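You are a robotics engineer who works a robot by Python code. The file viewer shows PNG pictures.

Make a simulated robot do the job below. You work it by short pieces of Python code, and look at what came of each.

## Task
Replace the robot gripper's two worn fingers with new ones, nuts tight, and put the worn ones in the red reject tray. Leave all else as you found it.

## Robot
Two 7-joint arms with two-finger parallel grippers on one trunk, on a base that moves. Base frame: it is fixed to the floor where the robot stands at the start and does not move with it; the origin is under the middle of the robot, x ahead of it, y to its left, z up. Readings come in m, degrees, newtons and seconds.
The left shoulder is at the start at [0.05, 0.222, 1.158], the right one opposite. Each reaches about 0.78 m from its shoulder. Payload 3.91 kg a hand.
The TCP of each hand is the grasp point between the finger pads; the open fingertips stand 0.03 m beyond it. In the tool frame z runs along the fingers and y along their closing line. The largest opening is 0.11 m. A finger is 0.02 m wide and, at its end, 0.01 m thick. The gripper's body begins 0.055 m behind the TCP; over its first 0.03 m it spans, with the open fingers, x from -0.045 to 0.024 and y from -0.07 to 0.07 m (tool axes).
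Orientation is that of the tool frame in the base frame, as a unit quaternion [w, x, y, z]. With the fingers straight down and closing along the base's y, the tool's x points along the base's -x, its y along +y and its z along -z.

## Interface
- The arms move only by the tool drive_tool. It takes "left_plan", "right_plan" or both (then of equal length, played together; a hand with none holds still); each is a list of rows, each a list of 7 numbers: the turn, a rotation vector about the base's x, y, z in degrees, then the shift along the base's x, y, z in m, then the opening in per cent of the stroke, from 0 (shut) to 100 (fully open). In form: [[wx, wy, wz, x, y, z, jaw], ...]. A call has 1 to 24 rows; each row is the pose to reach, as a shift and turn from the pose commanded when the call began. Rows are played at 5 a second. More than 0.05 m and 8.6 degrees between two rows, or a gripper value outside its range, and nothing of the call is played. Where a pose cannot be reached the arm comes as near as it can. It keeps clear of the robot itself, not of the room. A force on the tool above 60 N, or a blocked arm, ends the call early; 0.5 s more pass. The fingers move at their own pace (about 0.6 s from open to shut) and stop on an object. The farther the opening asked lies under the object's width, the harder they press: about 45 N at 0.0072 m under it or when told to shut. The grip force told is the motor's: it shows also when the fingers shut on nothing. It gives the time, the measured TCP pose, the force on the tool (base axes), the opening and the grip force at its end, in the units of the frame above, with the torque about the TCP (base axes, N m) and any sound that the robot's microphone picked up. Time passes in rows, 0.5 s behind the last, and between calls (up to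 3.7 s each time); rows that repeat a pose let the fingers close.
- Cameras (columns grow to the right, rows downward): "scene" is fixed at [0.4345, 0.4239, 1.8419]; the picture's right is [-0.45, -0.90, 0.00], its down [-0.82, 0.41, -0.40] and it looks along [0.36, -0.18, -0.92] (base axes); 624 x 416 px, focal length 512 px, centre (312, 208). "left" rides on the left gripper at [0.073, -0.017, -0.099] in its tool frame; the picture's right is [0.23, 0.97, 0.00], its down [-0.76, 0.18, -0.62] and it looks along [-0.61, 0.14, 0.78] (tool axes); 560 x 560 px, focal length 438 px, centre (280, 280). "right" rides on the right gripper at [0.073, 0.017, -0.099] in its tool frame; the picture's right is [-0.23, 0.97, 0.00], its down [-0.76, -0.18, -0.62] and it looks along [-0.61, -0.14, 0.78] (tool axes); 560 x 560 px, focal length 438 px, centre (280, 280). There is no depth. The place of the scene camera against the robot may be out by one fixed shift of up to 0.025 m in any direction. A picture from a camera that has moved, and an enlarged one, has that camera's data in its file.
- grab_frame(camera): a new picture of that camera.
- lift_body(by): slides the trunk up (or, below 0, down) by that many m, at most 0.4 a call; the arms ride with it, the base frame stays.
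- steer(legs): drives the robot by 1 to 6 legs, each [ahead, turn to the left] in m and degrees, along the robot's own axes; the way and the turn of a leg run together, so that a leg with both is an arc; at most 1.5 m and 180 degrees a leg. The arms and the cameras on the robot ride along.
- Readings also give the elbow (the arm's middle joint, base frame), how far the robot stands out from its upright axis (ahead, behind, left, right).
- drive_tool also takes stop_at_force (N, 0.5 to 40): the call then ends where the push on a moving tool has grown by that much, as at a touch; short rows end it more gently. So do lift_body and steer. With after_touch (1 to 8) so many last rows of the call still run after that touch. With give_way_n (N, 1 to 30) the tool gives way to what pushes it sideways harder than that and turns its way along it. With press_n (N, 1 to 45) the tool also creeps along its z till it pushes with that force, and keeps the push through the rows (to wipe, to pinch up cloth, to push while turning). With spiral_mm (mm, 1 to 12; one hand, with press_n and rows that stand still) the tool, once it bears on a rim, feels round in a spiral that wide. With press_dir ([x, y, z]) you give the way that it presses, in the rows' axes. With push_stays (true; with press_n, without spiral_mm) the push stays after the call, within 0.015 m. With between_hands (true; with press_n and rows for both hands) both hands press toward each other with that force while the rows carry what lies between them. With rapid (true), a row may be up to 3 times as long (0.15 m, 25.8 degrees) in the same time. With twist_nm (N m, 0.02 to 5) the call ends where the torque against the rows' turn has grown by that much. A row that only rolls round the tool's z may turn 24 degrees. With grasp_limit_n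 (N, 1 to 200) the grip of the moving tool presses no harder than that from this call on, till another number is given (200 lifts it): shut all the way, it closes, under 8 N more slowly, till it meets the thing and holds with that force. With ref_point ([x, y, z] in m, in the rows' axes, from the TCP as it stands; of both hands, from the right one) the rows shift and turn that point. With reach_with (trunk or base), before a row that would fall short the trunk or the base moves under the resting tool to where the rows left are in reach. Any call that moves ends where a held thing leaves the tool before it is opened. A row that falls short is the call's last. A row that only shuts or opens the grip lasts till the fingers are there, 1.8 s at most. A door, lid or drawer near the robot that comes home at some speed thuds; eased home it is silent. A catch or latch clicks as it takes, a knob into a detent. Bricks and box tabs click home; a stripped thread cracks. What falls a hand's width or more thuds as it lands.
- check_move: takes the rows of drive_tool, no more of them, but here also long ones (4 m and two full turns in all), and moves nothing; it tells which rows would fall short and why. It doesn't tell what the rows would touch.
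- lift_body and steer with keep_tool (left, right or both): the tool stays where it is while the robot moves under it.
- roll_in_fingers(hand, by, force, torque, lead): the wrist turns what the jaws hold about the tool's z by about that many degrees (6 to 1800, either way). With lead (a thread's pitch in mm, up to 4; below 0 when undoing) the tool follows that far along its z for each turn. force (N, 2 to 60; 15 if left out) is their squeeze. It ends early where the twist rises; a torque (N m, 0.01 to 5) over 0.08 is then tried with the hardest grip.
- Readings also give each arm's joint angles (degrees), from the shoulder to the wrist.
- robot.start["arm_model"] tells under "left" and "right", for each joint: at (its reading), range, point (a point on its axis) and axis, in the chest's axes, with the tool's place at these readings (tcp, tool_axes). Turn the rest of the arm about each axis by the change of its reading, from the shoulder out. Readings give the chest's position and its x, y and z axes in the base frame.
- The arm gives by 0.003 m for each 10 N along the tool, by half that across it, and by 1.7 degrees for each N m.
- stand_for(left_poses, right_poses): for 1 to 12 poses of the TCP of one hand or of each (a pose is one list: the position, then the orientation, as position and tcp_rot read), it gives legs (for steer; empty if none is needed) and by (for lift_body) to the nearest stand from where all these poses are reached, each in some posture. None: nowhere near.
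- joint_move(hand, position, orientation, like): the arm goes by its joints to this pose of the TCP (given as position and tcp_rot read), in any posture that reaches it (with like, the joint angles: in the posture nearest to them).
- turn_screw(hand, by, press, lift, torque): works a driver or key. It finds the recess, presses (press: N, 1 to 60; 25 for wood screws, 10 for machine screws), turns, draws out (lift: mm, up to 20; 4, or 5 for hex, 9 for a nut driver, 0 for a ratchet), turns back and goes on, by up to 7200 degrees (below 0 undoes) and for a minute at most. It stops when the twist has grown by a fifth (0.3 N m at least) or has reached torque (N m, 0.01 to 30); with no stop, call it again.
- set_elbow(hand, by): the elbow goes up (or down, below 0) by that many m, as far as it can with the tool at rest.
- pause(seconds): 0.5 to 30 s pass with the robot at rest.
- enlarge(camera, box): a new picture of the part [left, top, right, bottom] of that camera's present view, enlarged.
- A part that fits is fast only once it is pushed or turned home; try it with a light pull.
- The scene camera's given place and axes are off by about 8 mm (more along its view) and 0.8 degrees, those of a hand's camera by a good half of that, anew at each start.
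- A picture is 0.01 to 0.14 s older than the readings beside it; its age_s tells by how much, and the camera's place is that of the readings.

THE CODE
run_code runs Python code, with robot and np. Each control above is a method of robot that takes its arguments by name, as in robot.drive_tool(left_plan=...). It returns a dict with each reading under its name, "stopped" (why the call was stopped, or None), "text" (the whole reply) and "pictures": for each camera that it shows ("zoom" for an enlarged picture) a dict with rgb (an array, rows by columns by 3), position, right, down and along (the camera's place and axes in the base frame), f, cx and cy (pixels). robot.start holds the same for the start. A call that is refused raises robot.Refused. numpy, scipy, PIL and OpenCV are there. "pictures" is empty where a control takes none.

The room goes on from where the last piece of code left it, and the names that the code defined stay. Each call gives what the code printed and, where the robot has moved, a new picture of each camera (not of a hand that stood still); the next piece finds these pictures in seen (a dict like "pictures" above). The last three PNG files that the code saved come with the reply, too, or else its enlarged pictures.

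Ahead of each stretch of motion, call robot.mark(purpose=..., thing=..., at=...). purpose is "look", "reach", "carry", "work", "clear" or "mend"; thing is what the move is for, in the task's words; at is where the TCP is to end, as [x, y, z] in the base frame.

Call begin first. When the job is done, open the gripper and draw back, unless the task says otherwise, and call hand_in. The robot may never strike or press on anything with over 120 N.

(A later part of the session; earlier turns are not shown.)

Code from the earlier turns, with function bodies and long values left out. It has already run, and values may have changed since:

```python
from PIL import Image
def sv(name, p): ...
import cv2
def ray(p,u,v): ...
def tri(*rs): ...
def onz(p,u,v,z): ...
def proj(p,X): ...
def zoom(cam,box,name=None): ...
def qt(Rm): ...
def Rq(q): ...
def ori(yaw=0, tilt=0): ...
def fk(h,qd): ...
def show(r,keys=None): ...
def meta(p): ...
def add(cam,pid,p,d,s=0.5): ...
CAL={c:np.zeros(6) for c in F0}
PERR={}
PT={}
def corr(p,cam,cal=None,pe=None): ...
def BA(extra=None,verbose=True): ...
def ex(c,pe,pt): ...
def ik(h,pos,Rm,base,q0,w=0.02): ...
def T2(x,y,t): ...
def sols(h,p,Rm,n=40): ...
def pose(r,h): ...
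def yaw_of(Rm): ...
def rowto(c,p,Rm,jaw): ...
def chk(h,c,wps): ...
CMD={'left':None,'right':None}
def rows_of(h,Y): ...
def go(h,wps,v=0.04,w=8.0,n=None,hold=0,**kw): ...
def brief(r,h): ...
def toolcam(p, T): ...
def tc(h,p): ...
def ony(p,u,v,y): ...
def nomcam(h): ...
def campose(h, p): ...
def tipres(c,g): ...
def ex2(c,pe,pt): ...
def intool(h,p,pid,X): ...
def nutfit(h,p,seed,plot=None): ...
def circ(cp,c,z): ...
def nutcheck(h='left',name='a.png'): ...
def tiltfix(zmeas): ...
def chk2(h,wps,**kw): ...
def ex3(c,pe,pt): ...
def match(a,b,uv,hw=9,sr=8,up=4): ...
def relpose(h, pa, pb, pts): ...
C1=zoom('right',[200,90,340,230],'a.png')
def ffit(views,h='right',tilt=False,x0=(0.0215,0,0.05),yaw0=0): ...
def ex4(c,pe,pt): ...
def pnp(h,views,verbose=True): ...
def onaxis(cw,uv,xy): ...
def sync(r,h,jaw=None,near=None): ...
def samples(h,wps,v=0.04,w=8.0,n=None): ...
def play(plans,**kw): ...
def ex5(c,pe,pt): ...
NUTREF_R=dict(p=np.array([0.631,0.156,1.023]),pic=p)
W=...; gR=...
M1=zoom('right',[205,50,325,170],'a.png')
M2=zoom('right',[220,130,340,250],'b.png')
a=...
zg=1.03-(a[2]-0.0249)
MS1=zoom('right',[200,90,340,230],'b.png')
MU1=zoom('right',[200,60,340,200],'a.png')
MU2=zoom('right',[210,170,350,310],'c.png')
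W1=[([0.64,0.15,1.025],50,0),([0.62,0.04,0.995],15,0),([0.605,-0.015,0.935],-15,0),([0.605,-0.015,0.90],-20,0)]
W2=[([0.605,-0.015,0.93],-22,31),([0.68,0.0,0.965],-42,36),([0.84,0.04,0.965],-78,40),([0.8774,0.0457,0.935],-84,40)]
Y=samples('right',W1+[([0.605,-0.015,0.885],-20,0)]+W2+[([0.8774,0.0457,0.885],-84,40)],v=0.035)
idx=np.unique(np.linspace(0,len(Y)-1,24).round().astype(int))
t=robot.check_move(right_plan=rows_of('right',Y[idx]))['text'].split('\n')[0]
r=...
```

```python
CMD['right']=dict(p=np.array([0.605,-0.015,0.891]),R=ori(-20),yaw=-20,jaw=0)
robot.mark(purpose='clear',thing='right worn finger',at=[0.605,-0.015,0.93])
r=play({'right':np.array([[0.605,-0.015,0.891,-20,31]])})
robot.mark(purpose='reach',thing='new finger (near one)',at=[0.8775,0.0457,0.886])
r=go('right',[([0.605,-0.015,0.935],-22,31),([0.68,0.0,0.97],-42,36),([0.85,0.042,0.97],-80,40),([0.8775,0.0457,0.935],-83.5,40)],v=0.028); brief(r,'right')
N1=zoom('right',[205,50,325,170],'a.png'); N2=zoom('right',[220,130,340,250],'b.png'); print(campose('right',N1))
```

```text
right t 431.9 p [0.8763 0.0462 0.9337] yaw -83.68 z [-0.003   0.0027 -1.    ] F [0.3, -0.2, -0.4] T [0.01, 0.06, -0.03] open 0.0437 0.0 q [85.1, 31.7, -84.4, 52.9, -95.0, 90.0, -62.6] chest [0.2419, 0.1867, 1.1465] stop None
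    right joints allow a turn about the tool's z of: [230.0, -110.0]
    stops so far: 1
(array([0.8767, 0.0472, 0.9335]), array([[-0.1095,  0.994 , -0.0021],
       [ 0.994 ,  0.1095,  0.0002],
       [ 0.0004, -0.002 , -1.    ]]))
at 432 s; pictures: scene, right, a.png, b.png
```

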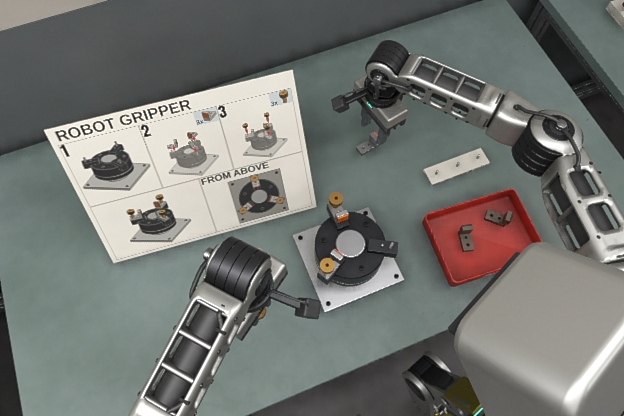

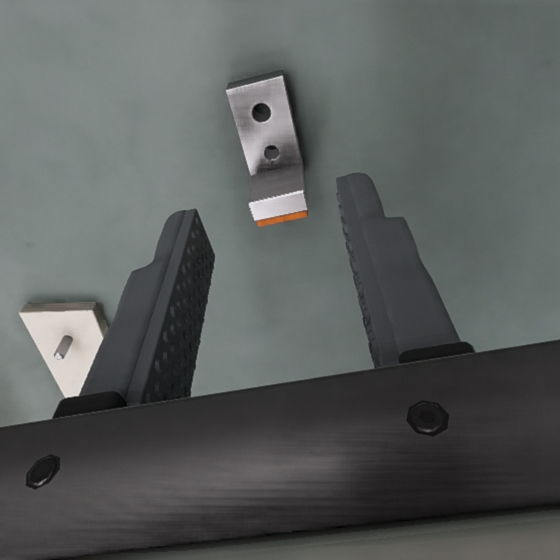

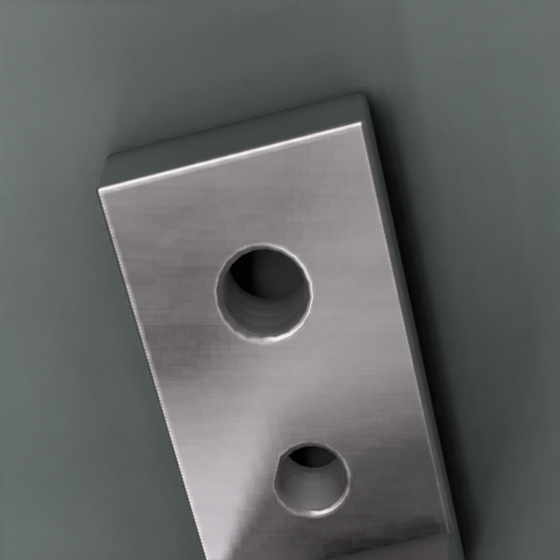

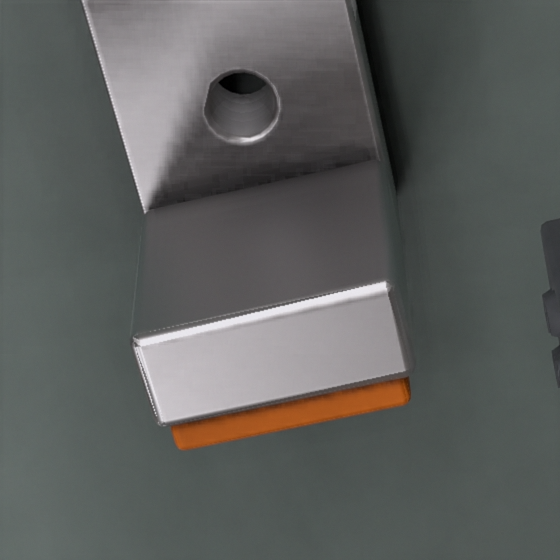

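```python
refR=ffit([(MU1,dict(hr=(334,235),hl=(33,308),s=(221,415))),(MU2,dict(d=(235,164),ubl=(113,443),ufl=(141,531),bl=(129,268)))])
a=ffit([(N1,dict(hr=(362,123),hl=(99,190),d=(312,480),s=(264,293))),(N2,dict(ubr=(389,284),ubl=(133,339),ufr=(412,373),ufl=(160,425),bl=(146,213),br=(380,158)))])
d=ori(-83.5)@np.array([a[0]-refR[0],a[1],a[2]-0.0249]); g=CMD['right']['p']+d; print(g)
Y=samples('right',[([g[0],g[1],0.91],-83.5,33),(g,-83.5,30)],v=0.012); Y=np.vstack([Y,np.r_[g,-83.5,25],np.r_[g,-83.5,0]])
r=play({'right':Y}); brief(r,'right')
O1=zoom('right',[200,90,340,230],'a.png'); O2=zoom('right',[210,170,350,310],'b.png')
```

```text
stud hole mm [20.7552  0.0612 26.0068] yaw,roll,pitch [ 0.1999 -0.     -0.    ] rms 0.41
stud hole mm [19.9447  0.4787 74.4733] yaw,roll,pitch [ 0.1579 -0.     -0.    ] rms 0.38
[0.8781 0.0449 0.8854]
right t 434.1 p [0.8771 0.0439 0.8864] yaw -83.68 z [-0.0043  0.0012 -1.    ] F [-0.5, -0.1, 1.4] T [-0.02, 0.0, 0.02] open 0.0214 45.1 q [80.5, 30.8, -85.2, 50.5, -96.1, 84.9, -64.0] chest [0.2418, 0.1867, 1.1465] stop None
    right joints allow a turn about the tool's z of: [230.0, -100.0]
    stops so far: 1
at 434 s; pictures: scene, right, a.png, b.png
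```

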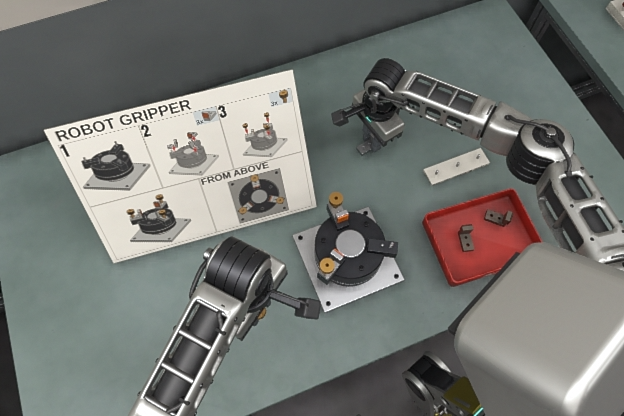

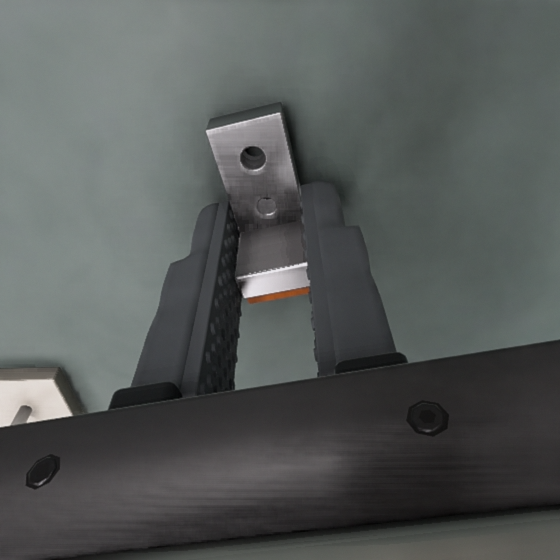

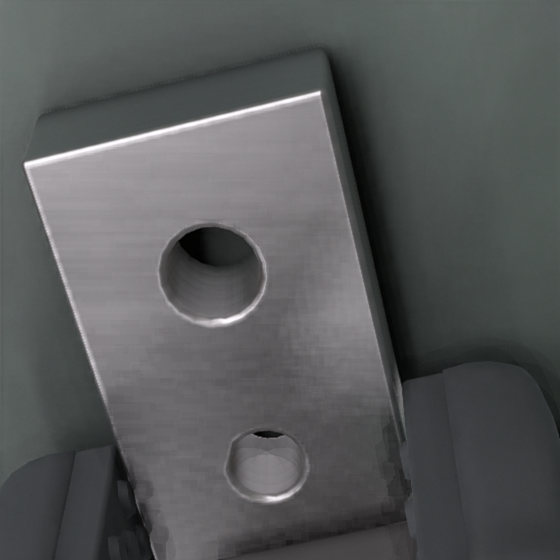

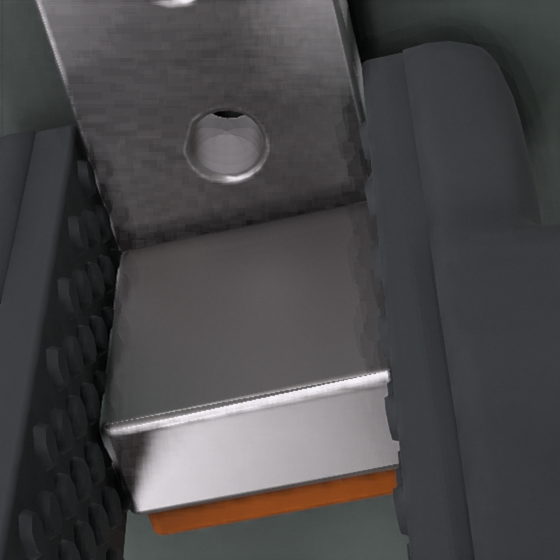

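```python
inh=ffit([(O1,dict(hr=(321,93),hl=(24,165),d=(267,466),s=(213,274))),(O2,dict(ubl=(103,428),ufl=(133,513),bl=(121,254)))])
robot.mark(purpose='carry',thing='new finger (near one)',at=[gR[0],gR[1],zg])
W=[([g[0],g[1],0.925],-82,0),([0.83,0.05,1.0],-55,0),([0.72,0.09,1.05],5,0),([0.648,0.165,1.05],51,0),([gR[0],gR[1],1.035],55,0)]
chk2('right',W)
r=go('right',W,v=0.03,w=8); brief(r,'right')
if not r['stopped']:
    Q0=zoom('right',[200,40,340,180],'c.png')
    r=go('right',[([gR[0],gR[1],zg+0.025],55,0)],v=0.01); brief(r,'right')
    Q1=zoom('right',[200,60,340,200],'a.png'); Q2=zoom('right',[210,170,350,310],'b.png'); print(campose('right',Q1),campose('right',MU1))
```

```text
stud hole mm [22.3314 -0.2323 26.1826] yaw,roll,pitch [ 0.0562 -0.     -0.    ] rms 0.33
20 every row is in reach
right t 438.6 p [0.6429 0.1735 1.0349] yaw 55.03 z [-0.0008 -0.0027 -1.    ] F [0.1, -0.4, 0.5] T [0.0, -0.02, 0.01] open 0.0214 44.8 q [94.3, 34.0, -80.7, 110.3, -82.4, 99.8, -145.1] chest [0.242, 0.1861, 1.1528] stop None
    right joints allow a turn about the tool's z of: [320.0, -20.0]
    stops so far: 1
right t 439.7 p [0.6427 0.172  1.0111] yaw 54.92 z [-0.0026 -0.0036 -1.    ] F [-0.2, 1.0, 0.0] T [-0.01, 0.02, 0.01] open 0.0214 45.1 q [91.8, 34.7, -82.4, 111.4, -85.3, 97.7, -145.1] chest [0.2421, 0.1861, 1.1528] stop None
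    right joints allow a turn about the tool's z of: [320.0, -20.0]
    stops so far: 1
(array([0.6425, 0.1732, 1.0108]), array([[-0.5743, -0.8187, -0.0019],
       [-0.8187,  0.5743, -0.0022],
       [ 0.0029,  0.0003, -1.    ]])) (array([0.643 , 0.1737, 1.0114]), array([[-0.5738, -0.819 , -0.0008],
       [-0.819 ,  0.5738, -0.0002],
       [ 0.0007,  0.0005, -1.    ]]))
at 440 s; pictures: scene, right, c.png, a.png, b.png
```

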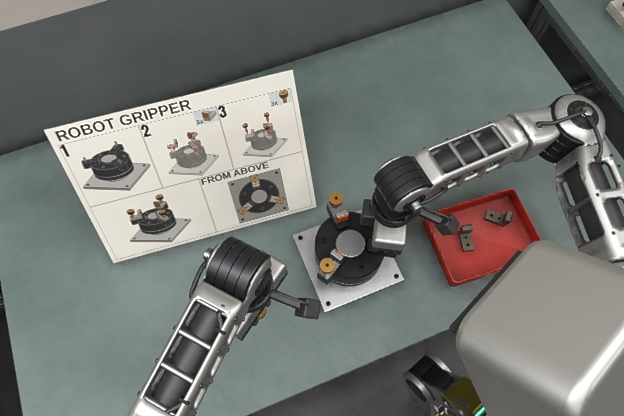

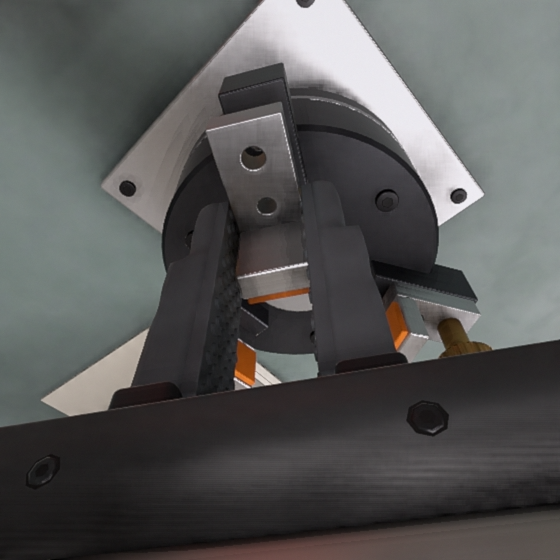

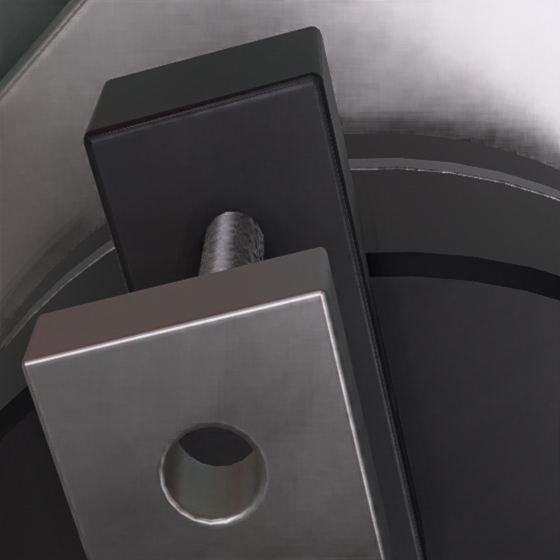

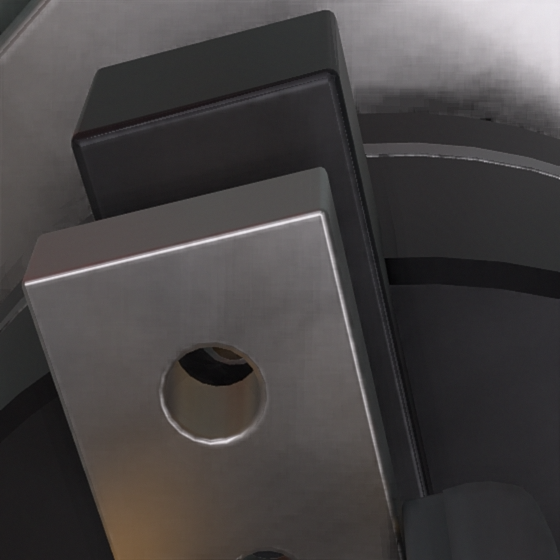

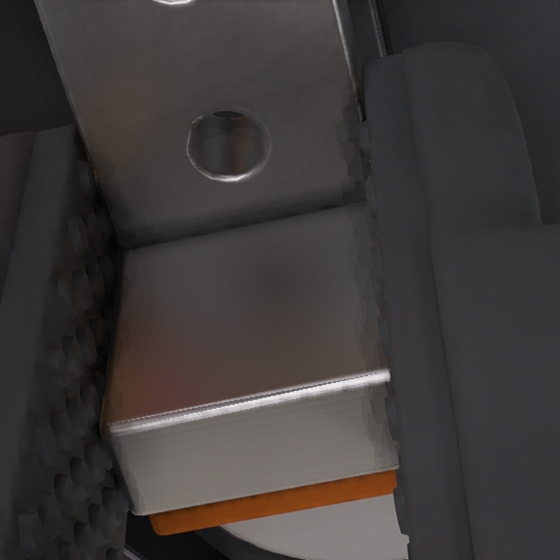

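```python
cu=corr(tc('right',MU1),'right'); cb=corr(tc('right',Q1),'right'); cs=corr(tc('right',MS1),'right')
U=[];X=[]; zc=0.059
for uv,z in(((75,133),zc),((333,64),zc),((99,60),zc+0.016)):
    d,mx=match(MU1['rgb'],Q1['rgb'],uv,hw=16,sr=14,up=1); print(uv,d.round(2),round(mx,2)); X.append(onz(cu,*uv,z)); U.append(np.array(uv)+d)
print(np.array(X)*1000); print('seated carrier',onz(cs,35,116,0.034)*1000,onz(cs,331,42,0.034)*1000,'stud top',onz(cs,215,356,0.016)*1000)
for dz in(0.001,0,-0.001): print(dz,[((onz(cb,*u,a[2]+dz))*1000).round(2) for a,u in zip(X,U)])
inh=ffit([(Q1,dict(hr=(322,212),hl=(24,285),s=(214,394))),(Q2,dict(d=(229,145),ubl=(106,428),ufl=(134,513),bl=(123,250)))])
c1_=corr(tc('right',C1),'right'); print('L seated: carrier',onz(c1_,23,119,0.0317)*1000,onz(c1_,324,42,0.0317)*1000,'stud top',onz(c1_,206,360,0.0137)*1000)
```

```text
(75, 133) [2.21 8.03] 0.99
(333, 64) [-1.55  8.74] 0.98
(99, 60) [1.3  9.02] 0.99
[[ 34.2158 -10.3022  59.    ]
 [ 34.4602  12.1303  59.    ]
 [ 35.9625  -9.1353  75.    ]]
seated carrier [ 33.9316 -10.8243  34.    ] [33.986  11.5059 34.    ] stud top [20.5774 -0.0871 16.    ]
0.001 [array([ 33.31, -10.51,  60.  ]), array([33.59, 11.81, 60.  ]), array([35.  , -9.41, 76.  ])]
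0 [array([ 33.55, -10.32,  59.  ]), array([33.83, 11.85, 59.  ]), array([35.2 , -9.25, 75.  ])]
-0.001 [array([ 33.79, -10.14,  58.  ]), array([34.07, 11.89, 58.  ]), array([35.41, -9.09, 74.  ])]
stud hole mm [22.3605 -0.1453 26.223 ] yaw,roll,pitch [-0.0847 -0.     -0.    ] rms 0.29
L seated: carrier [ 34.5824 -11.2231  31.7   ] [34.7524 11.1458 31.7   ] stud top [21.4683 -0.3827 13.7   ]
at 440 s; pictures: none, as the robot has not moved
```

```python
pR=gR+np.array([0.0008,0.0018])
r=go('right',[([pR[0],pR[1],zg+0.022],55,0),([pR[0],pR[1],zg-0.002],55,0)],v=0.003,stop_at_force=7); brief(r,'right')
C3=zoom('right',[200,90,340,230],'a.png'); C4=zoom('right',[210,170,350,310],'b.png'); print(campose('right',C3))
```

```text
right t 442.2 p [0.6425 0.1745 0.9853] yaw 54.92 z [-0.0018 -0.0009 -1.    ] F [0.3, 0.7, 1.7] T [0.0, -0.05, -0.05] open 0.0214 44.4 q [88.9, 34.8, -84.3, 111.9, -88.9, 95.2, -145.1] chest [0.2419, 0.1861, 1.1528] stop None
    right joints allow a turn about the tool's z of: [320.0, -20.0]
    stops so far: 1
(array([0.6431, 0.1753, 0.9843]), array([[-0.5747, -0.8184,  0.0004],
       [-0.8184,  0.5747,  0.    ],
       [-0.0002, -0.0003, -1.    ]]))
at 442 s; pictures: scene, right, a.png, b.png
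```

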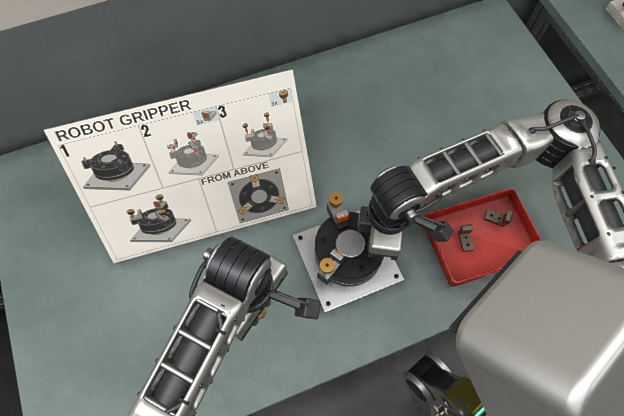

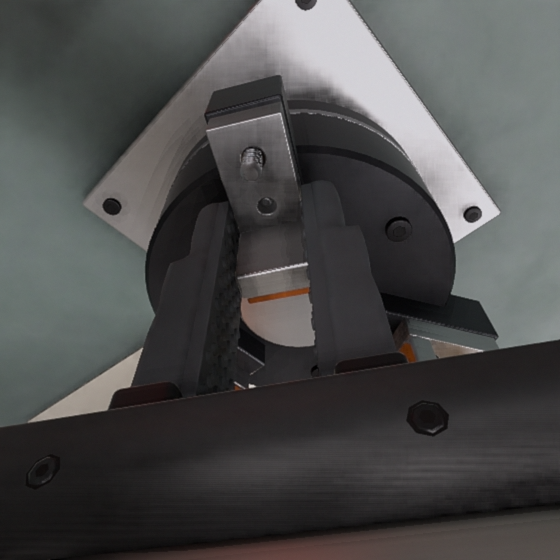

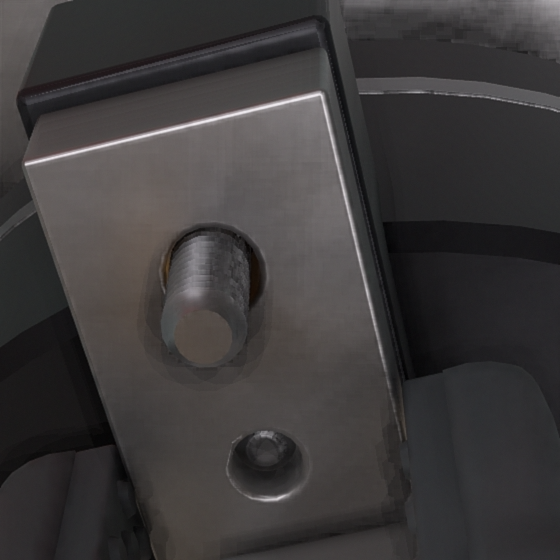

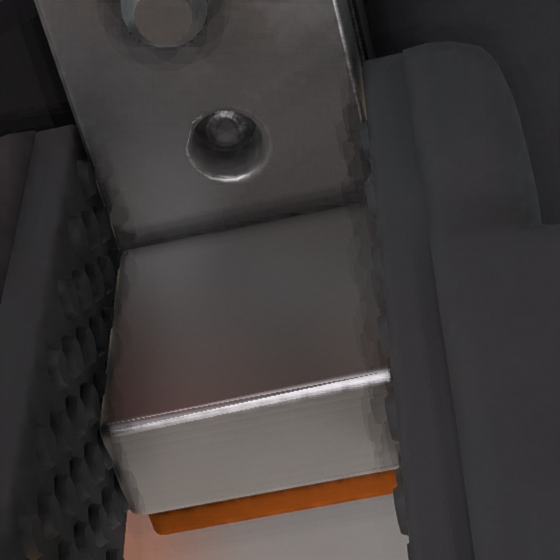

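```python
robot.mark(purpose='clear',thing='new finger (right)',at=[0.69,-0.12,1.07])
r=play({'right':np.array([[pR[0],pR[1],zg-0.0015,55,33]])})
r=go('right',[([pR[0],pR[1],1.035],55,36),([0.655,0.12,1.06],45,45),([0.69,-0.12,1.07],-10,100)],v=0.035); brief(r,'right')
n=NUTREF_R['p']
robot.mark(purpose='carry',thing='nut of the right finger',at=[n[0],n[1],1.018])
r=go('left',[([0.63,0.18,1.072],40,0),([n[0],n[1],1.048],40,0),([n[0],n[1],1.033],40,0)],v=0.03); brief(r,'left'); print(r['left_elbow'])
V0=zoom('left',[180,110,400,330],'a.png'); V1=zoom('left',[190,60,350,220],'b.png'); print(campose('left',V1))
```

```text
right t 445.6 p [ 0.6898 -0.1211  1.0704] yaw -10.10 z [ 0.0002  0.002  -1.    ] F [-0.5, 0.8, -0.3] T [0.01, -0.03, 0.01] open 0.1099 0.0 q [93.6, 80.0, -73.8, 107.1, -83.2, 108.5, -129.0] chest [0.2414, 0.1869, 1.1573] stop None
    right joints allow a turn about the tool's z of: [300.0, -40.0]
    stops so far: 1
left t 448.3 p [0.6319 0.1553 1.0335] yaw 40.24 z [-0.0073 -0.0091 -0.9999] F [-1.3, 0.4, -0.9] T [0.03, 0.02, 0.01] open 0.0232 43.6 q [99.9, -6.1, -88.3, 80.4, 100.1, -91.9, 114.3] chest [0.2415, 0.1859, 1.1589] stop None
    left joints allow a turn about the tool's z of: [280.0, -60.0]
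    stops so far: 1
[0.5371, 0.4293, 1.2089]
(array([0.6318, 0.156 , 1.0326]), array([[-0.764 , -0.6452, -0.0053],
       [-0.6452,  0.764 , -0.0067],
       [ 0.0083, -0.0017, -1.    ]]))
at 448 s; pictures: scene, right, left, a.png, b.png
```

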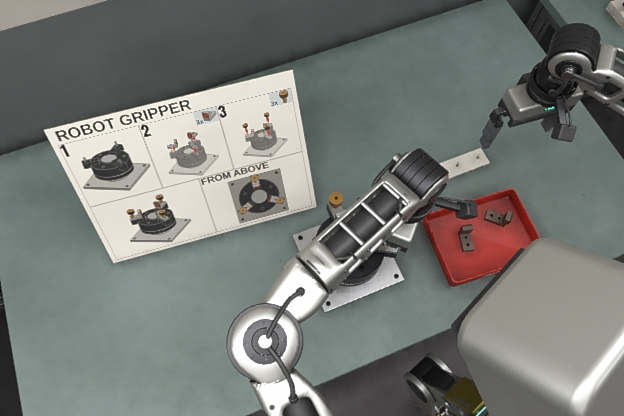

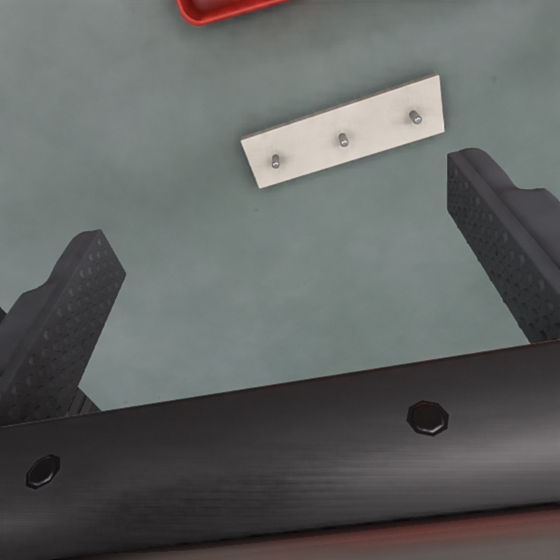

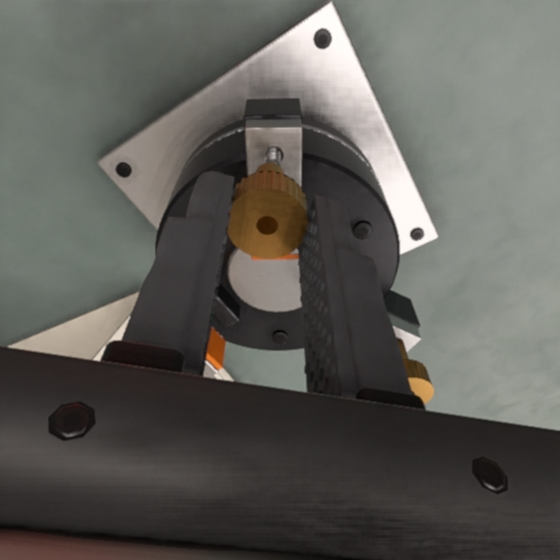

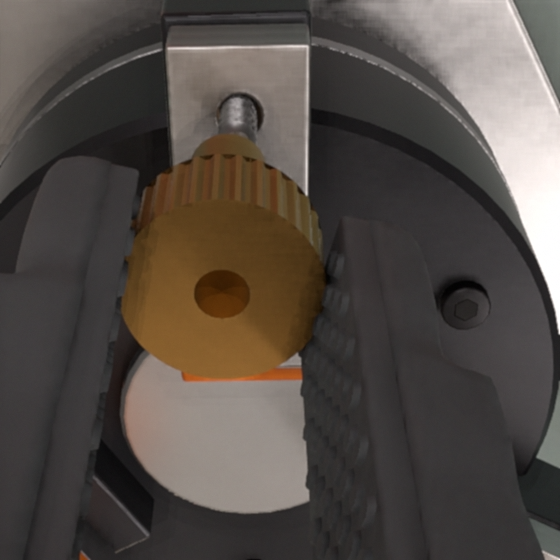

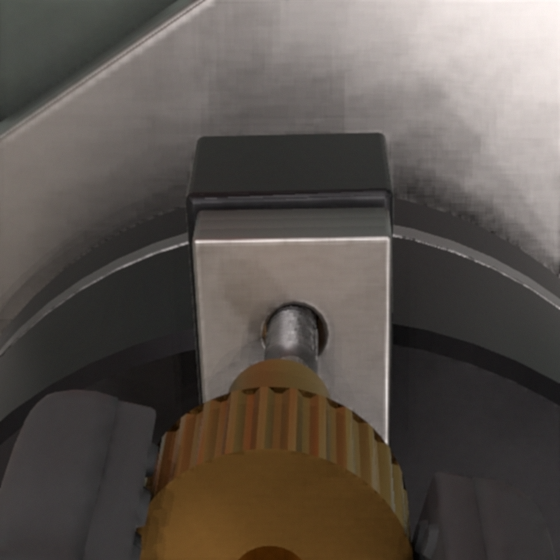

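```python
P13=dict(seen)
pe=pnp('left',[(P13['left'],dict(holeNR=(322.5,38),holeFR=(124,169.5),holeNL=(417.5,234),cornNR=(331,2),cornFR=(98,162),cornNL=(438,237),screwFL=(280,336))),(V0,dict(screwN=(466,309))),(V1,{tuple(np.r_[PT['nutR'][:2],PT['dowR'][2]]):(294,331)})])
PERR['tmp']=pe; s0=np.r_[PT['nutR'][:2],PT['dowR'][2]]
print(intool('left',V1,'tmp',s0)*1000,intool('left',V1,'tmp',s0+[0,0,0.01])*1000)
ct=corr(tc('left',V1),'left')
for z in(0.073,0.074,0.075): print(z,onz(ct,294,331,z)*1000)
ct=corr(tc('left',V0),'left'); print('nut top',onz(ct,222,293.5,0.0212)*1000)
```

```text
pose err [ 0.3114 -0.3016  0.6189 -0.3431  2.1834 -0.2828] res [ 1.2  0.3  0.7  1.1 -0.4 -0.3  1.2 -0.3 -1.  -0.3  0.2  0.  -0.7  0.6
  0.  -2.8 -1.1  1.5]
[ 0.0456  1.3494 74.3224] [ 0.1478  1.3431 64.3224]
0.073 [ 0.9519  1.3792 73.    ]
0.074 [ 0.5435  1.4659 74.    ]
0.075 [ 0.1351  1.5526 75.    ]
nut top [-0.295  0.013 21.2  ]
at 448 s; pictures: none, as the robot has not moved
```

```python
w=tiltfix([-0.0055,-0.007,-1])
rows=[[w[0],w[1],0,-0.0016,0.0003,-z,0] for z in(0.002,0.005,0.0075,0.010,0.012,0.014,0.0155,0.017)]
r=robot.drive_tool(left_plan=rows,stop_at_force=5); last=r; brief(r,'left')
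V2=zoom('left',[180,110,400,330],'a.png'); print(campose('left',V2))
```

```text
left t 450.7 p [0.6294 0.1564 1.0184] yaw 40.24 z [-0.0012 -0.0026 -1.    ] F [0.3, 1.2, 0.6] T [-0.03, -0.01, -0.03] open 0.0232 42.8 q [98.6, -6.1, -89.6, 81.4, 98.6, -90.7, 115.0] chest [0.2414, 0.186, 1.1589] stop stopped in row 8 (left hand): the force on the tool changed by as much as was asked; the commanded pose now lies on the row's line, as far along as the tool got
    left joints allow a turn about the tool's z of: [280.0, -60.0]
    stops so far: 1
    stopped in row 8 (left hand): the force on the tool changed by as much as was asked; the commanded pose now lies on the row's line, as far along as the tool got
(array([0.6311, 0.1558, 1.0185]), array([[-0.7646, -0.6445,  0.0007],
       [-0.6445,  0.7646, -0.0014],
       [ 0.0004, -0.0015, -1.    ]]))
at 451 s; pictures: scene, left, a.png
```

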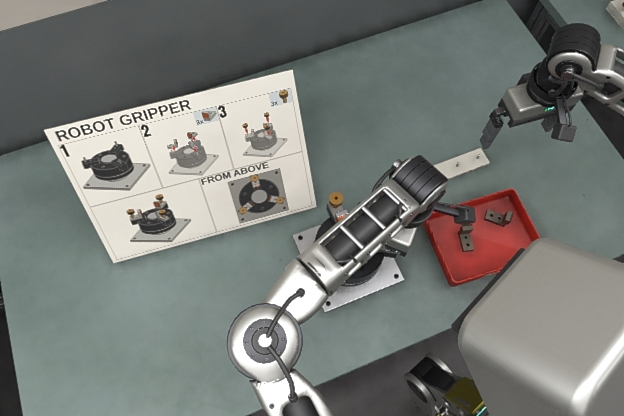

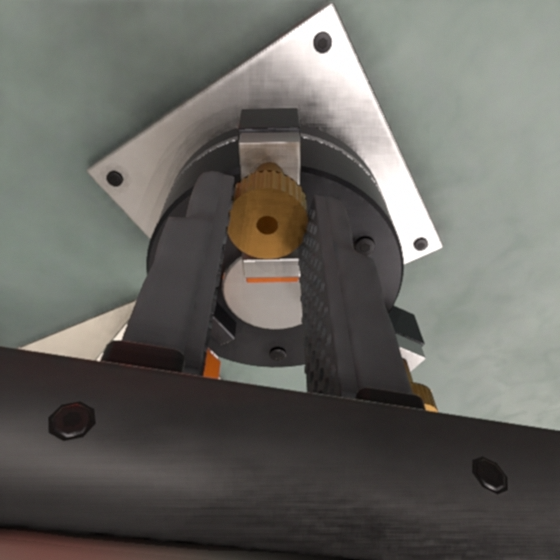

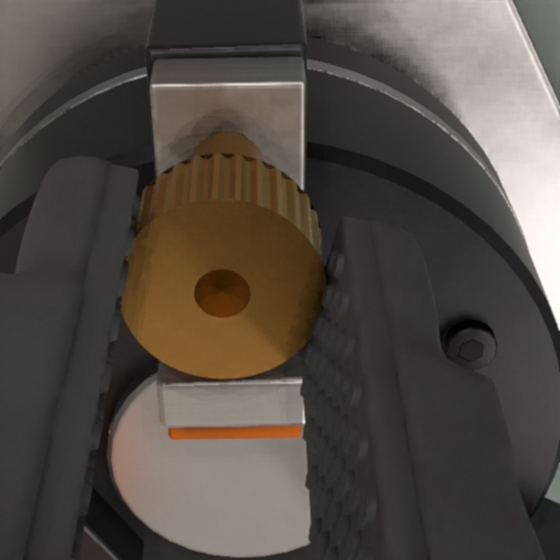

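```python
robot.mark(purpose='work',thing='nut of the right finger',at=[0.6305,0.156,1.015])
r=robot.roll_in_fingers(hand='left',by=900,force=15,lead=1.0); last=r; brief(r,'left'); print(r['left_elbow'])
V3=zoom('left',[180,110,400,330],'a.png'); print(campose('left',V3))
```

```text
left t 498.5 p [0.6302 0.1564 1.018 ] yaw -140.48 z [ 0.0102 -0.0048 -0.9999] F [-0.6, 0.6, 0.4] T [-0.01, 0.01, 0.0] open 0.038 0.0 q [79.9, -9.0, -69.9, 82.2, 76.0, -109.3, -66.3] chest [0.2414, 0.186, 1.1589] stop None
    stops so far: 1
    fingers rolled: 900.0
    strokes: 6
[0.5365, 0.4148, 1.1142]
(array([0.6295, 0.1564, 1.0157]), array([[ 0.7721,  0.6355,  0.0069],
       [ 0.6355, -0.772 , -0.0065],
       [ 0.0012,  0.0094, -1.    ]]))
at 499 s; pictures: scene, left, a.png
```

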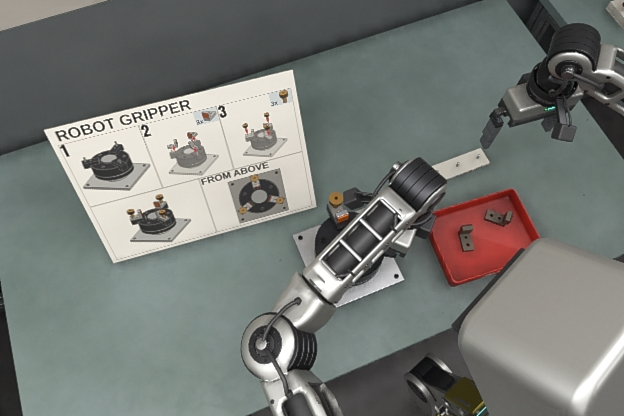

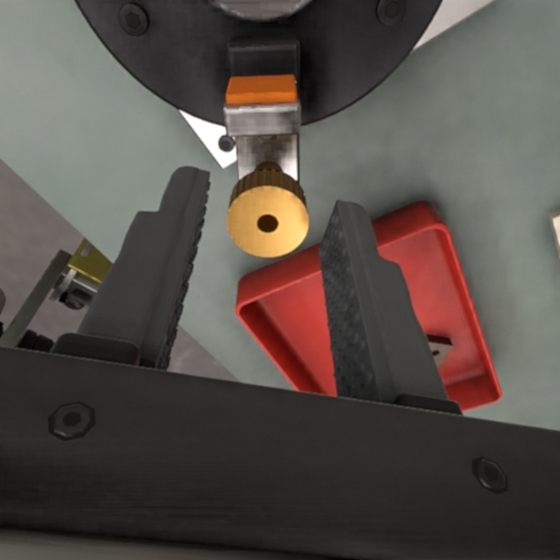

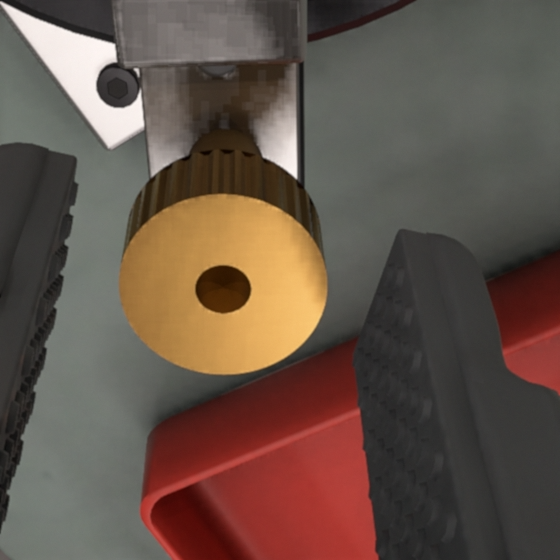

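```python
r=robot.set_elbow(hand='left',by=0.1); last=r; brief(r,'left')
r=robot.roll_in_fingers(hand='left',by=1080,force=15,torque=0.7,lead=1.0); last=r; brief(r,'left'); print(r['left_elbow'])
V4=zoom('left',[180,110,400,330],'a.png'); V5=zoom('left',[220,100,320,200],'b.png'); V6=robot.grab_frame(camera='left')['pictures']['left']; sv('c.png',V6); print(campose('left',V4))
```

```text
left t 499.8 p [0.6304 0.1563 1.018 ] yaw -140.48 z [ 0.0084 -0.0055 -0.9999] F [0.2, 0.9, 0.2] T [0.01, 0.01, 0.0] open 0.038 0.1 q [101.2, -5.8, -92.4, 82.1, 101.0, -87.7, -65.7] chest [0.2416, 0.1864, 1.1567] stop None
    stops so far: 1
left t 565.4 p [0.6294 0.1558 1.0154] yaw 140.48 z [ 0.0024 -0.0051 -1.    ] F [0.2, 0.3, 0.6] T [0.0, -0.01, -0.01] open 0.0376 0.1 q [83.0, -8.0, -73.2, 82.1, 80.2, -106.1, -144.6] chest [0.2414, 0.1865, 1.1567] stop None
    stops so far: 1
    fingers rolled: 980.0
    strokes: 8
[0.5362, 0.4182, 1.1249]
(array([0.6297, 0.1565, 1.0141]), array([[ 0.7714, -0.6363, -0.0001],
       [-0.6363, -0.7714, -0.005 ],
       [ 0.0031,  0.0039, -1.    ]]))
at 565 s; pictures: scene, left, a.png, b.png, c.png
```

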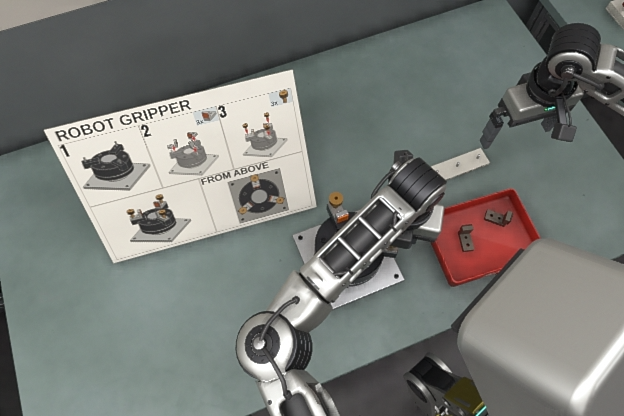

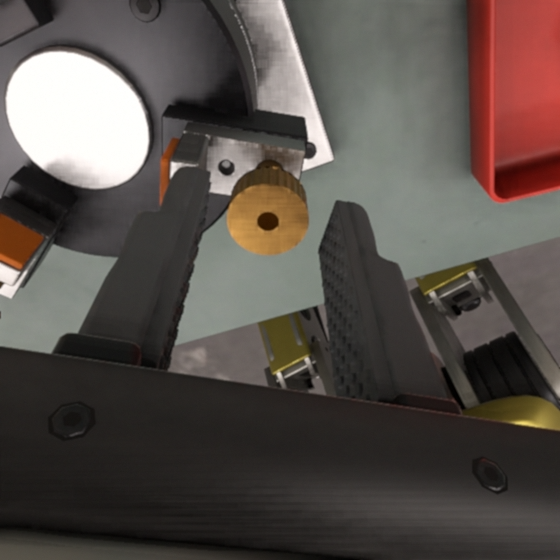

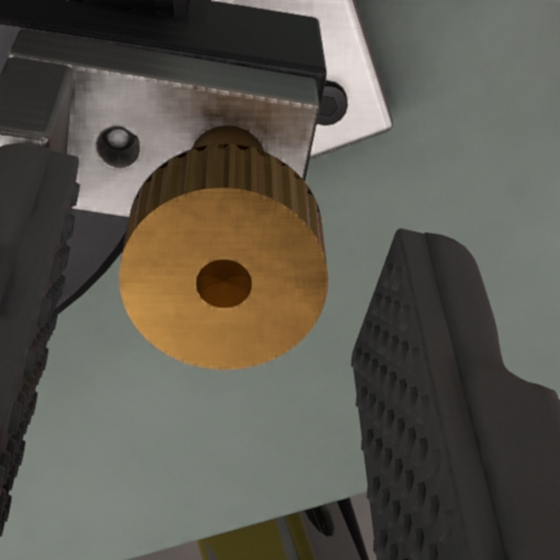

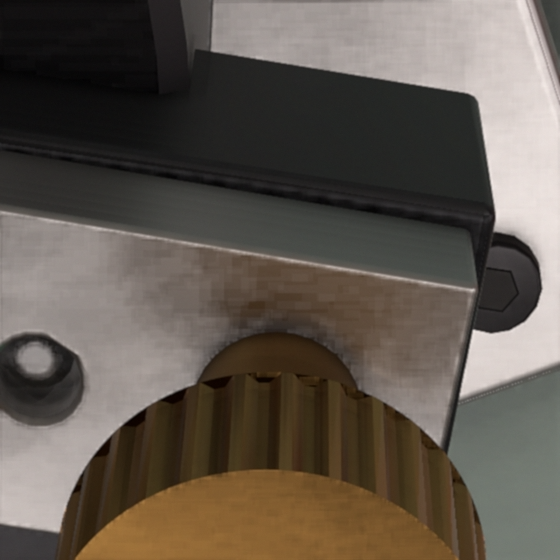

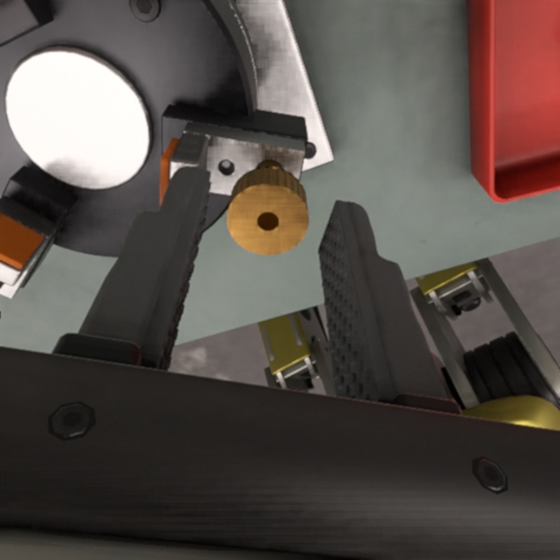

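```python
pe=pnp('left',[(V4,dict(holeNR=(329,103),cornNR=(391,127),dowR=(118,146))),(V6,dict(screwFR=(145,7),cen=(77,117)))])
print('nut top now',onaxis(corr(V4,'left',CAL['left'],pe),(224,283.5),PT['nutR'][:2]),PT['nutR'])
r=robot.drive_tool(left_plan=[[0,0,a,0,0,0,34.2] for a in (15,38,60,80,90)]+[[0,0,90,0,0,0,34.2],[0,0,90,0,0,0,0]]); last=r; brief(r,'left')
X0=zoom('left',[180,110,400,330],'b.png')
r=robot.drive_tool(left_plan=[[0,0,-a,0,0,0,0] for a in (1,2,4,6,9,12,16,20,25,30,36,42,48,54,60,66,72,78,84,90)],twist_nm=0.35); last=r; brief(r,'left')
X1=zoom('left',[180,110,400,330],'a.png')
```

```text
pose err [ 0.0057 -0.1599 -0.4684  4.0697 -0.763   6.9497] res [-2.1  0.4 -0.7 -0.7 -3.4  0.4  0.5 -6.5  4.9  7.2]
nut top now (np.float64(0.9922312084309288), array([-0.2157, -0.402 ])) [0.6305 0.1562 0.9929]
left t 567.3 p [0.6298 0.1552 1.0142] yaw -129.58 z [ 0.0082  0.0061 -0.9999] F [0.2, 0.1, 0.9] T [0.0, 0.04, 0.02] open 0.0237 44.6 q [88.3, -7.1, -79.0, 81.8, 86.1, -101.0, -54.0] chest [0.2423, 0.1862, 1.1576] stop None
    left joints allow a turn about the tool's z of: [110.0, -230.0]
    stops so far: 1
left t 570.1 p [0.6296 0.1553 1.0142] yaw -150.34 z [ 0.0097  0.0026 -1.    ] F [0.0, -0.1, 0.3] T [-0.02, 0.01, -0.09] open 0.0232 45.5 q [89.1, -6.8, -79.7, 82.0, 87.1, -100.1, -74.6] chest [0.2416, 0.1867, 1.1557] stop stopped in row 9 (left hand): the torque grew by the amount asked; the commanded pose is now the measured one
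    left joints allow a turn about the tool's z of: [90.0, -250.0]
    stops so far: 1
    stopped in row 9 (left hand): the torque grew by the amount asked; the commanded pose is now the measured one
at 570 s; pictures: scene, left, b.png, a.png
```

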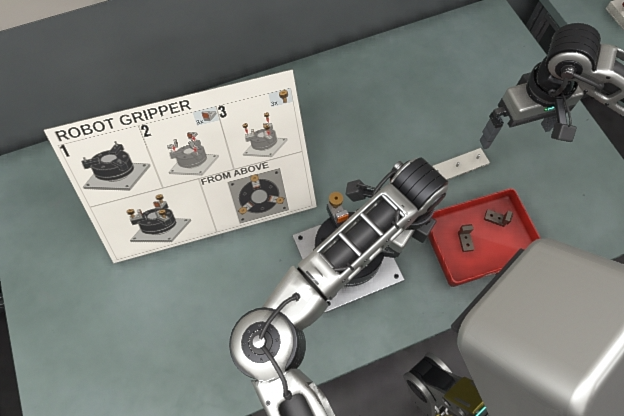

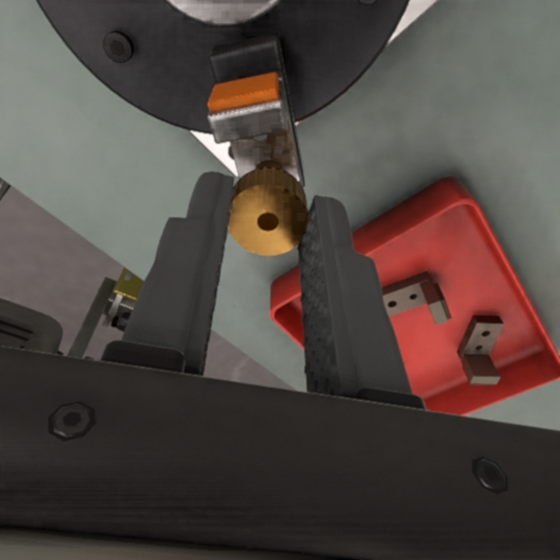

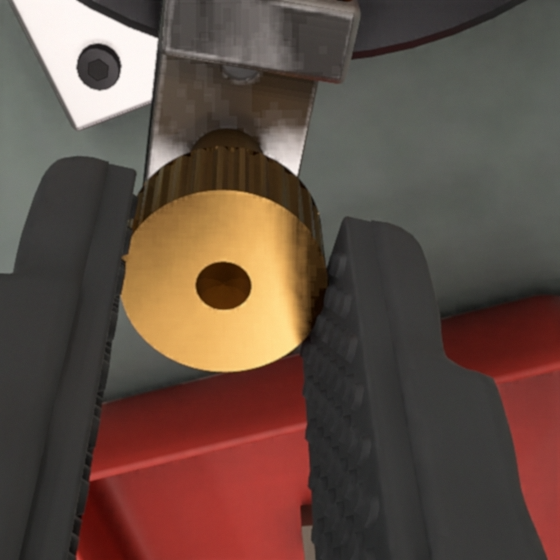

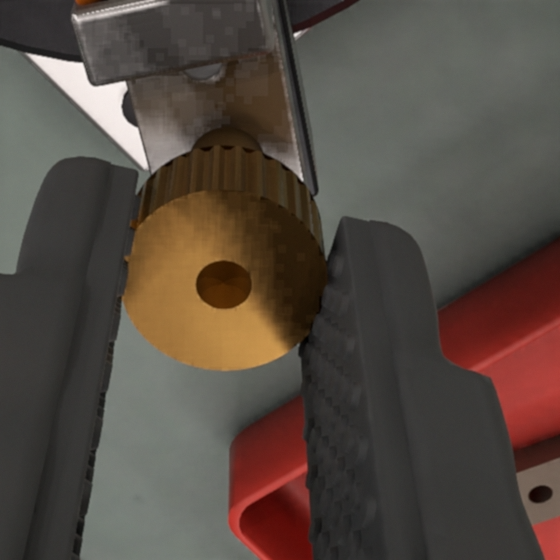

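```python
r=robot.drive_tool(left_plan=[[0,0,-a,0,0,0,0] for a in (0.7,1.4,2.1,2.8,3.5,4.2,5,5,5)],twist_nm=0.55); last=r; brief(r,'left')
X2=zoom('left',[180,110,400,330],'a.png')
```

```text
left t 573.2 p [0.6297 0.1553 1.0142] yaw -154.82 z [ 0.0098  0.0022 -1.    ] F [-0.3, 0.1, 0.1] T [0.0, -0.03, 0.16] open 0.0232 45.2 q [89.1, -6.8, -79.7, 82.0, 87.1, -100.1, -79.1] chest [0.2416, 0.1867, 1.1557] stop None
    left joints allow a turn about the tool's z of: [90.0, -250.0]
    stops so far: 1
at 573 s; pictures: scene, left, a.png
```

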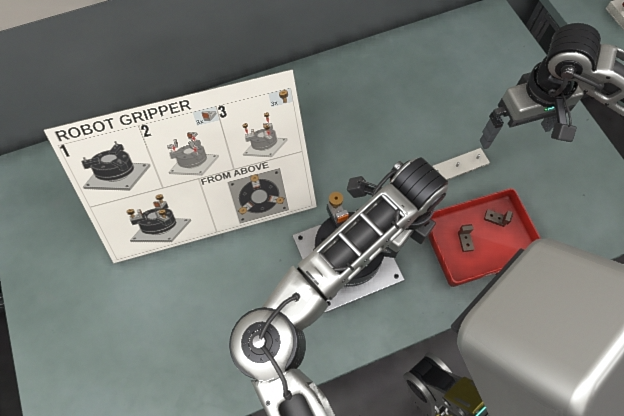

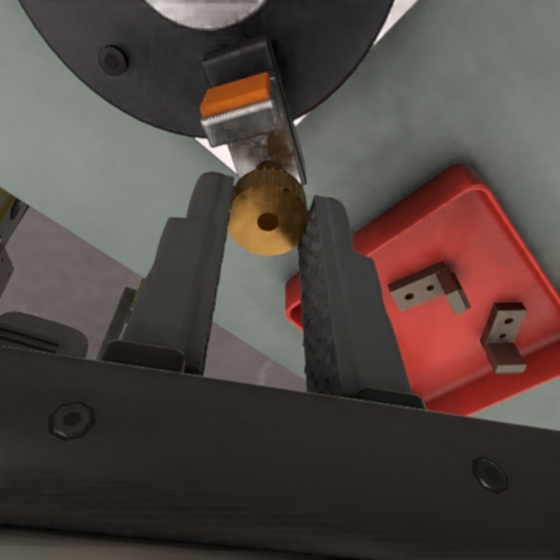

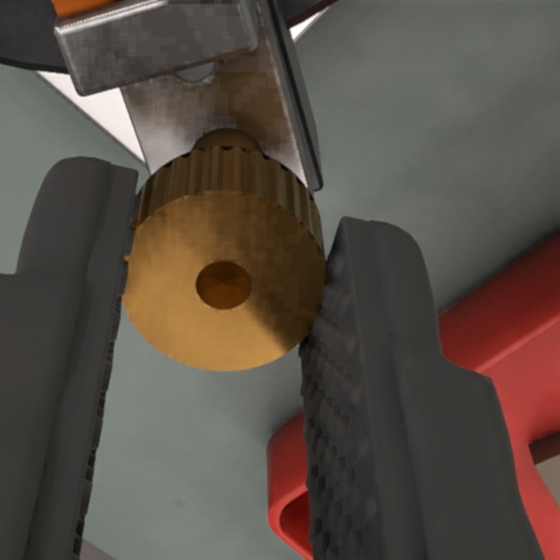

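```python
ims=[cv2.resize(x['rgb'][120:230,120:330],None,fx=3,fy=3,interpolation=cv2.INTER_CUBIC) for x in(X0,X1,X2)]
Image.fromarray(np.clip(np.vstack(ims).astype(float)*1.8,0,255).astype('uint8')).save('a.png')
```

```text
at 573 s; pictures: a.png
```

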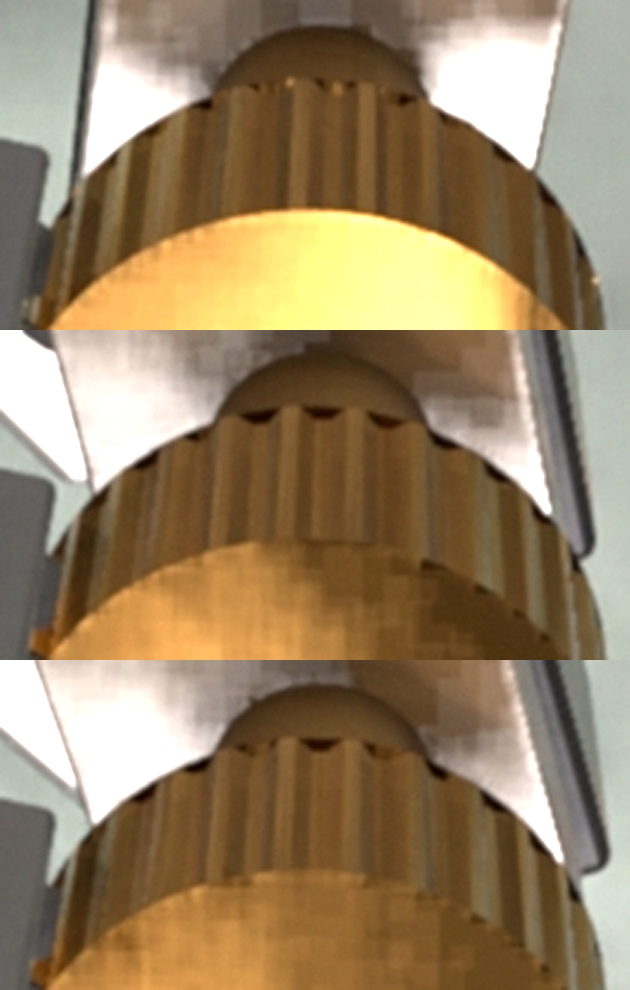

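```python
r=robot.drive_tool(left_plan=[[0,0,-a,0,0,0,0] for a in (1,2.5,4,5.5,7,8.5,10)],twist_nm=0.30); last=r; brief(r,'left')
X3=zoom('left',[180,110,400,330])
def knurl(xs):
    ims=[cv2.resize(x['rgb'][120:230,120:330],None,fx=3,fy=3,interpolation=cv2.INTER_CUBIC) for x in xs]
    Image.fromarray(np.clip(np.vstack(ims).astype(float)*1.8,0,255).astype('uint8')).save('a.png')
knurl([X2,X3])
```

```text
left t 576.3 p [0.6298 0.1554 1.0142] yaw -164.26 z [ 0.0079  0.0011 -1.    ] F [0.4, -0.1, -0.3] T [0.03, -0.01, 0.3] open 0.0232 44.8 q [89.0, -6.9, -79.6, 81.9, 87.1, -100.2, -88.6] chest [0.2416, 0.1867, 1.1557] stop None
    left joints allow a turn about the tool's z of: [80.0, -260.0]
    stops so far: 1
at 576 s; pictures: scene, left, a.png
```

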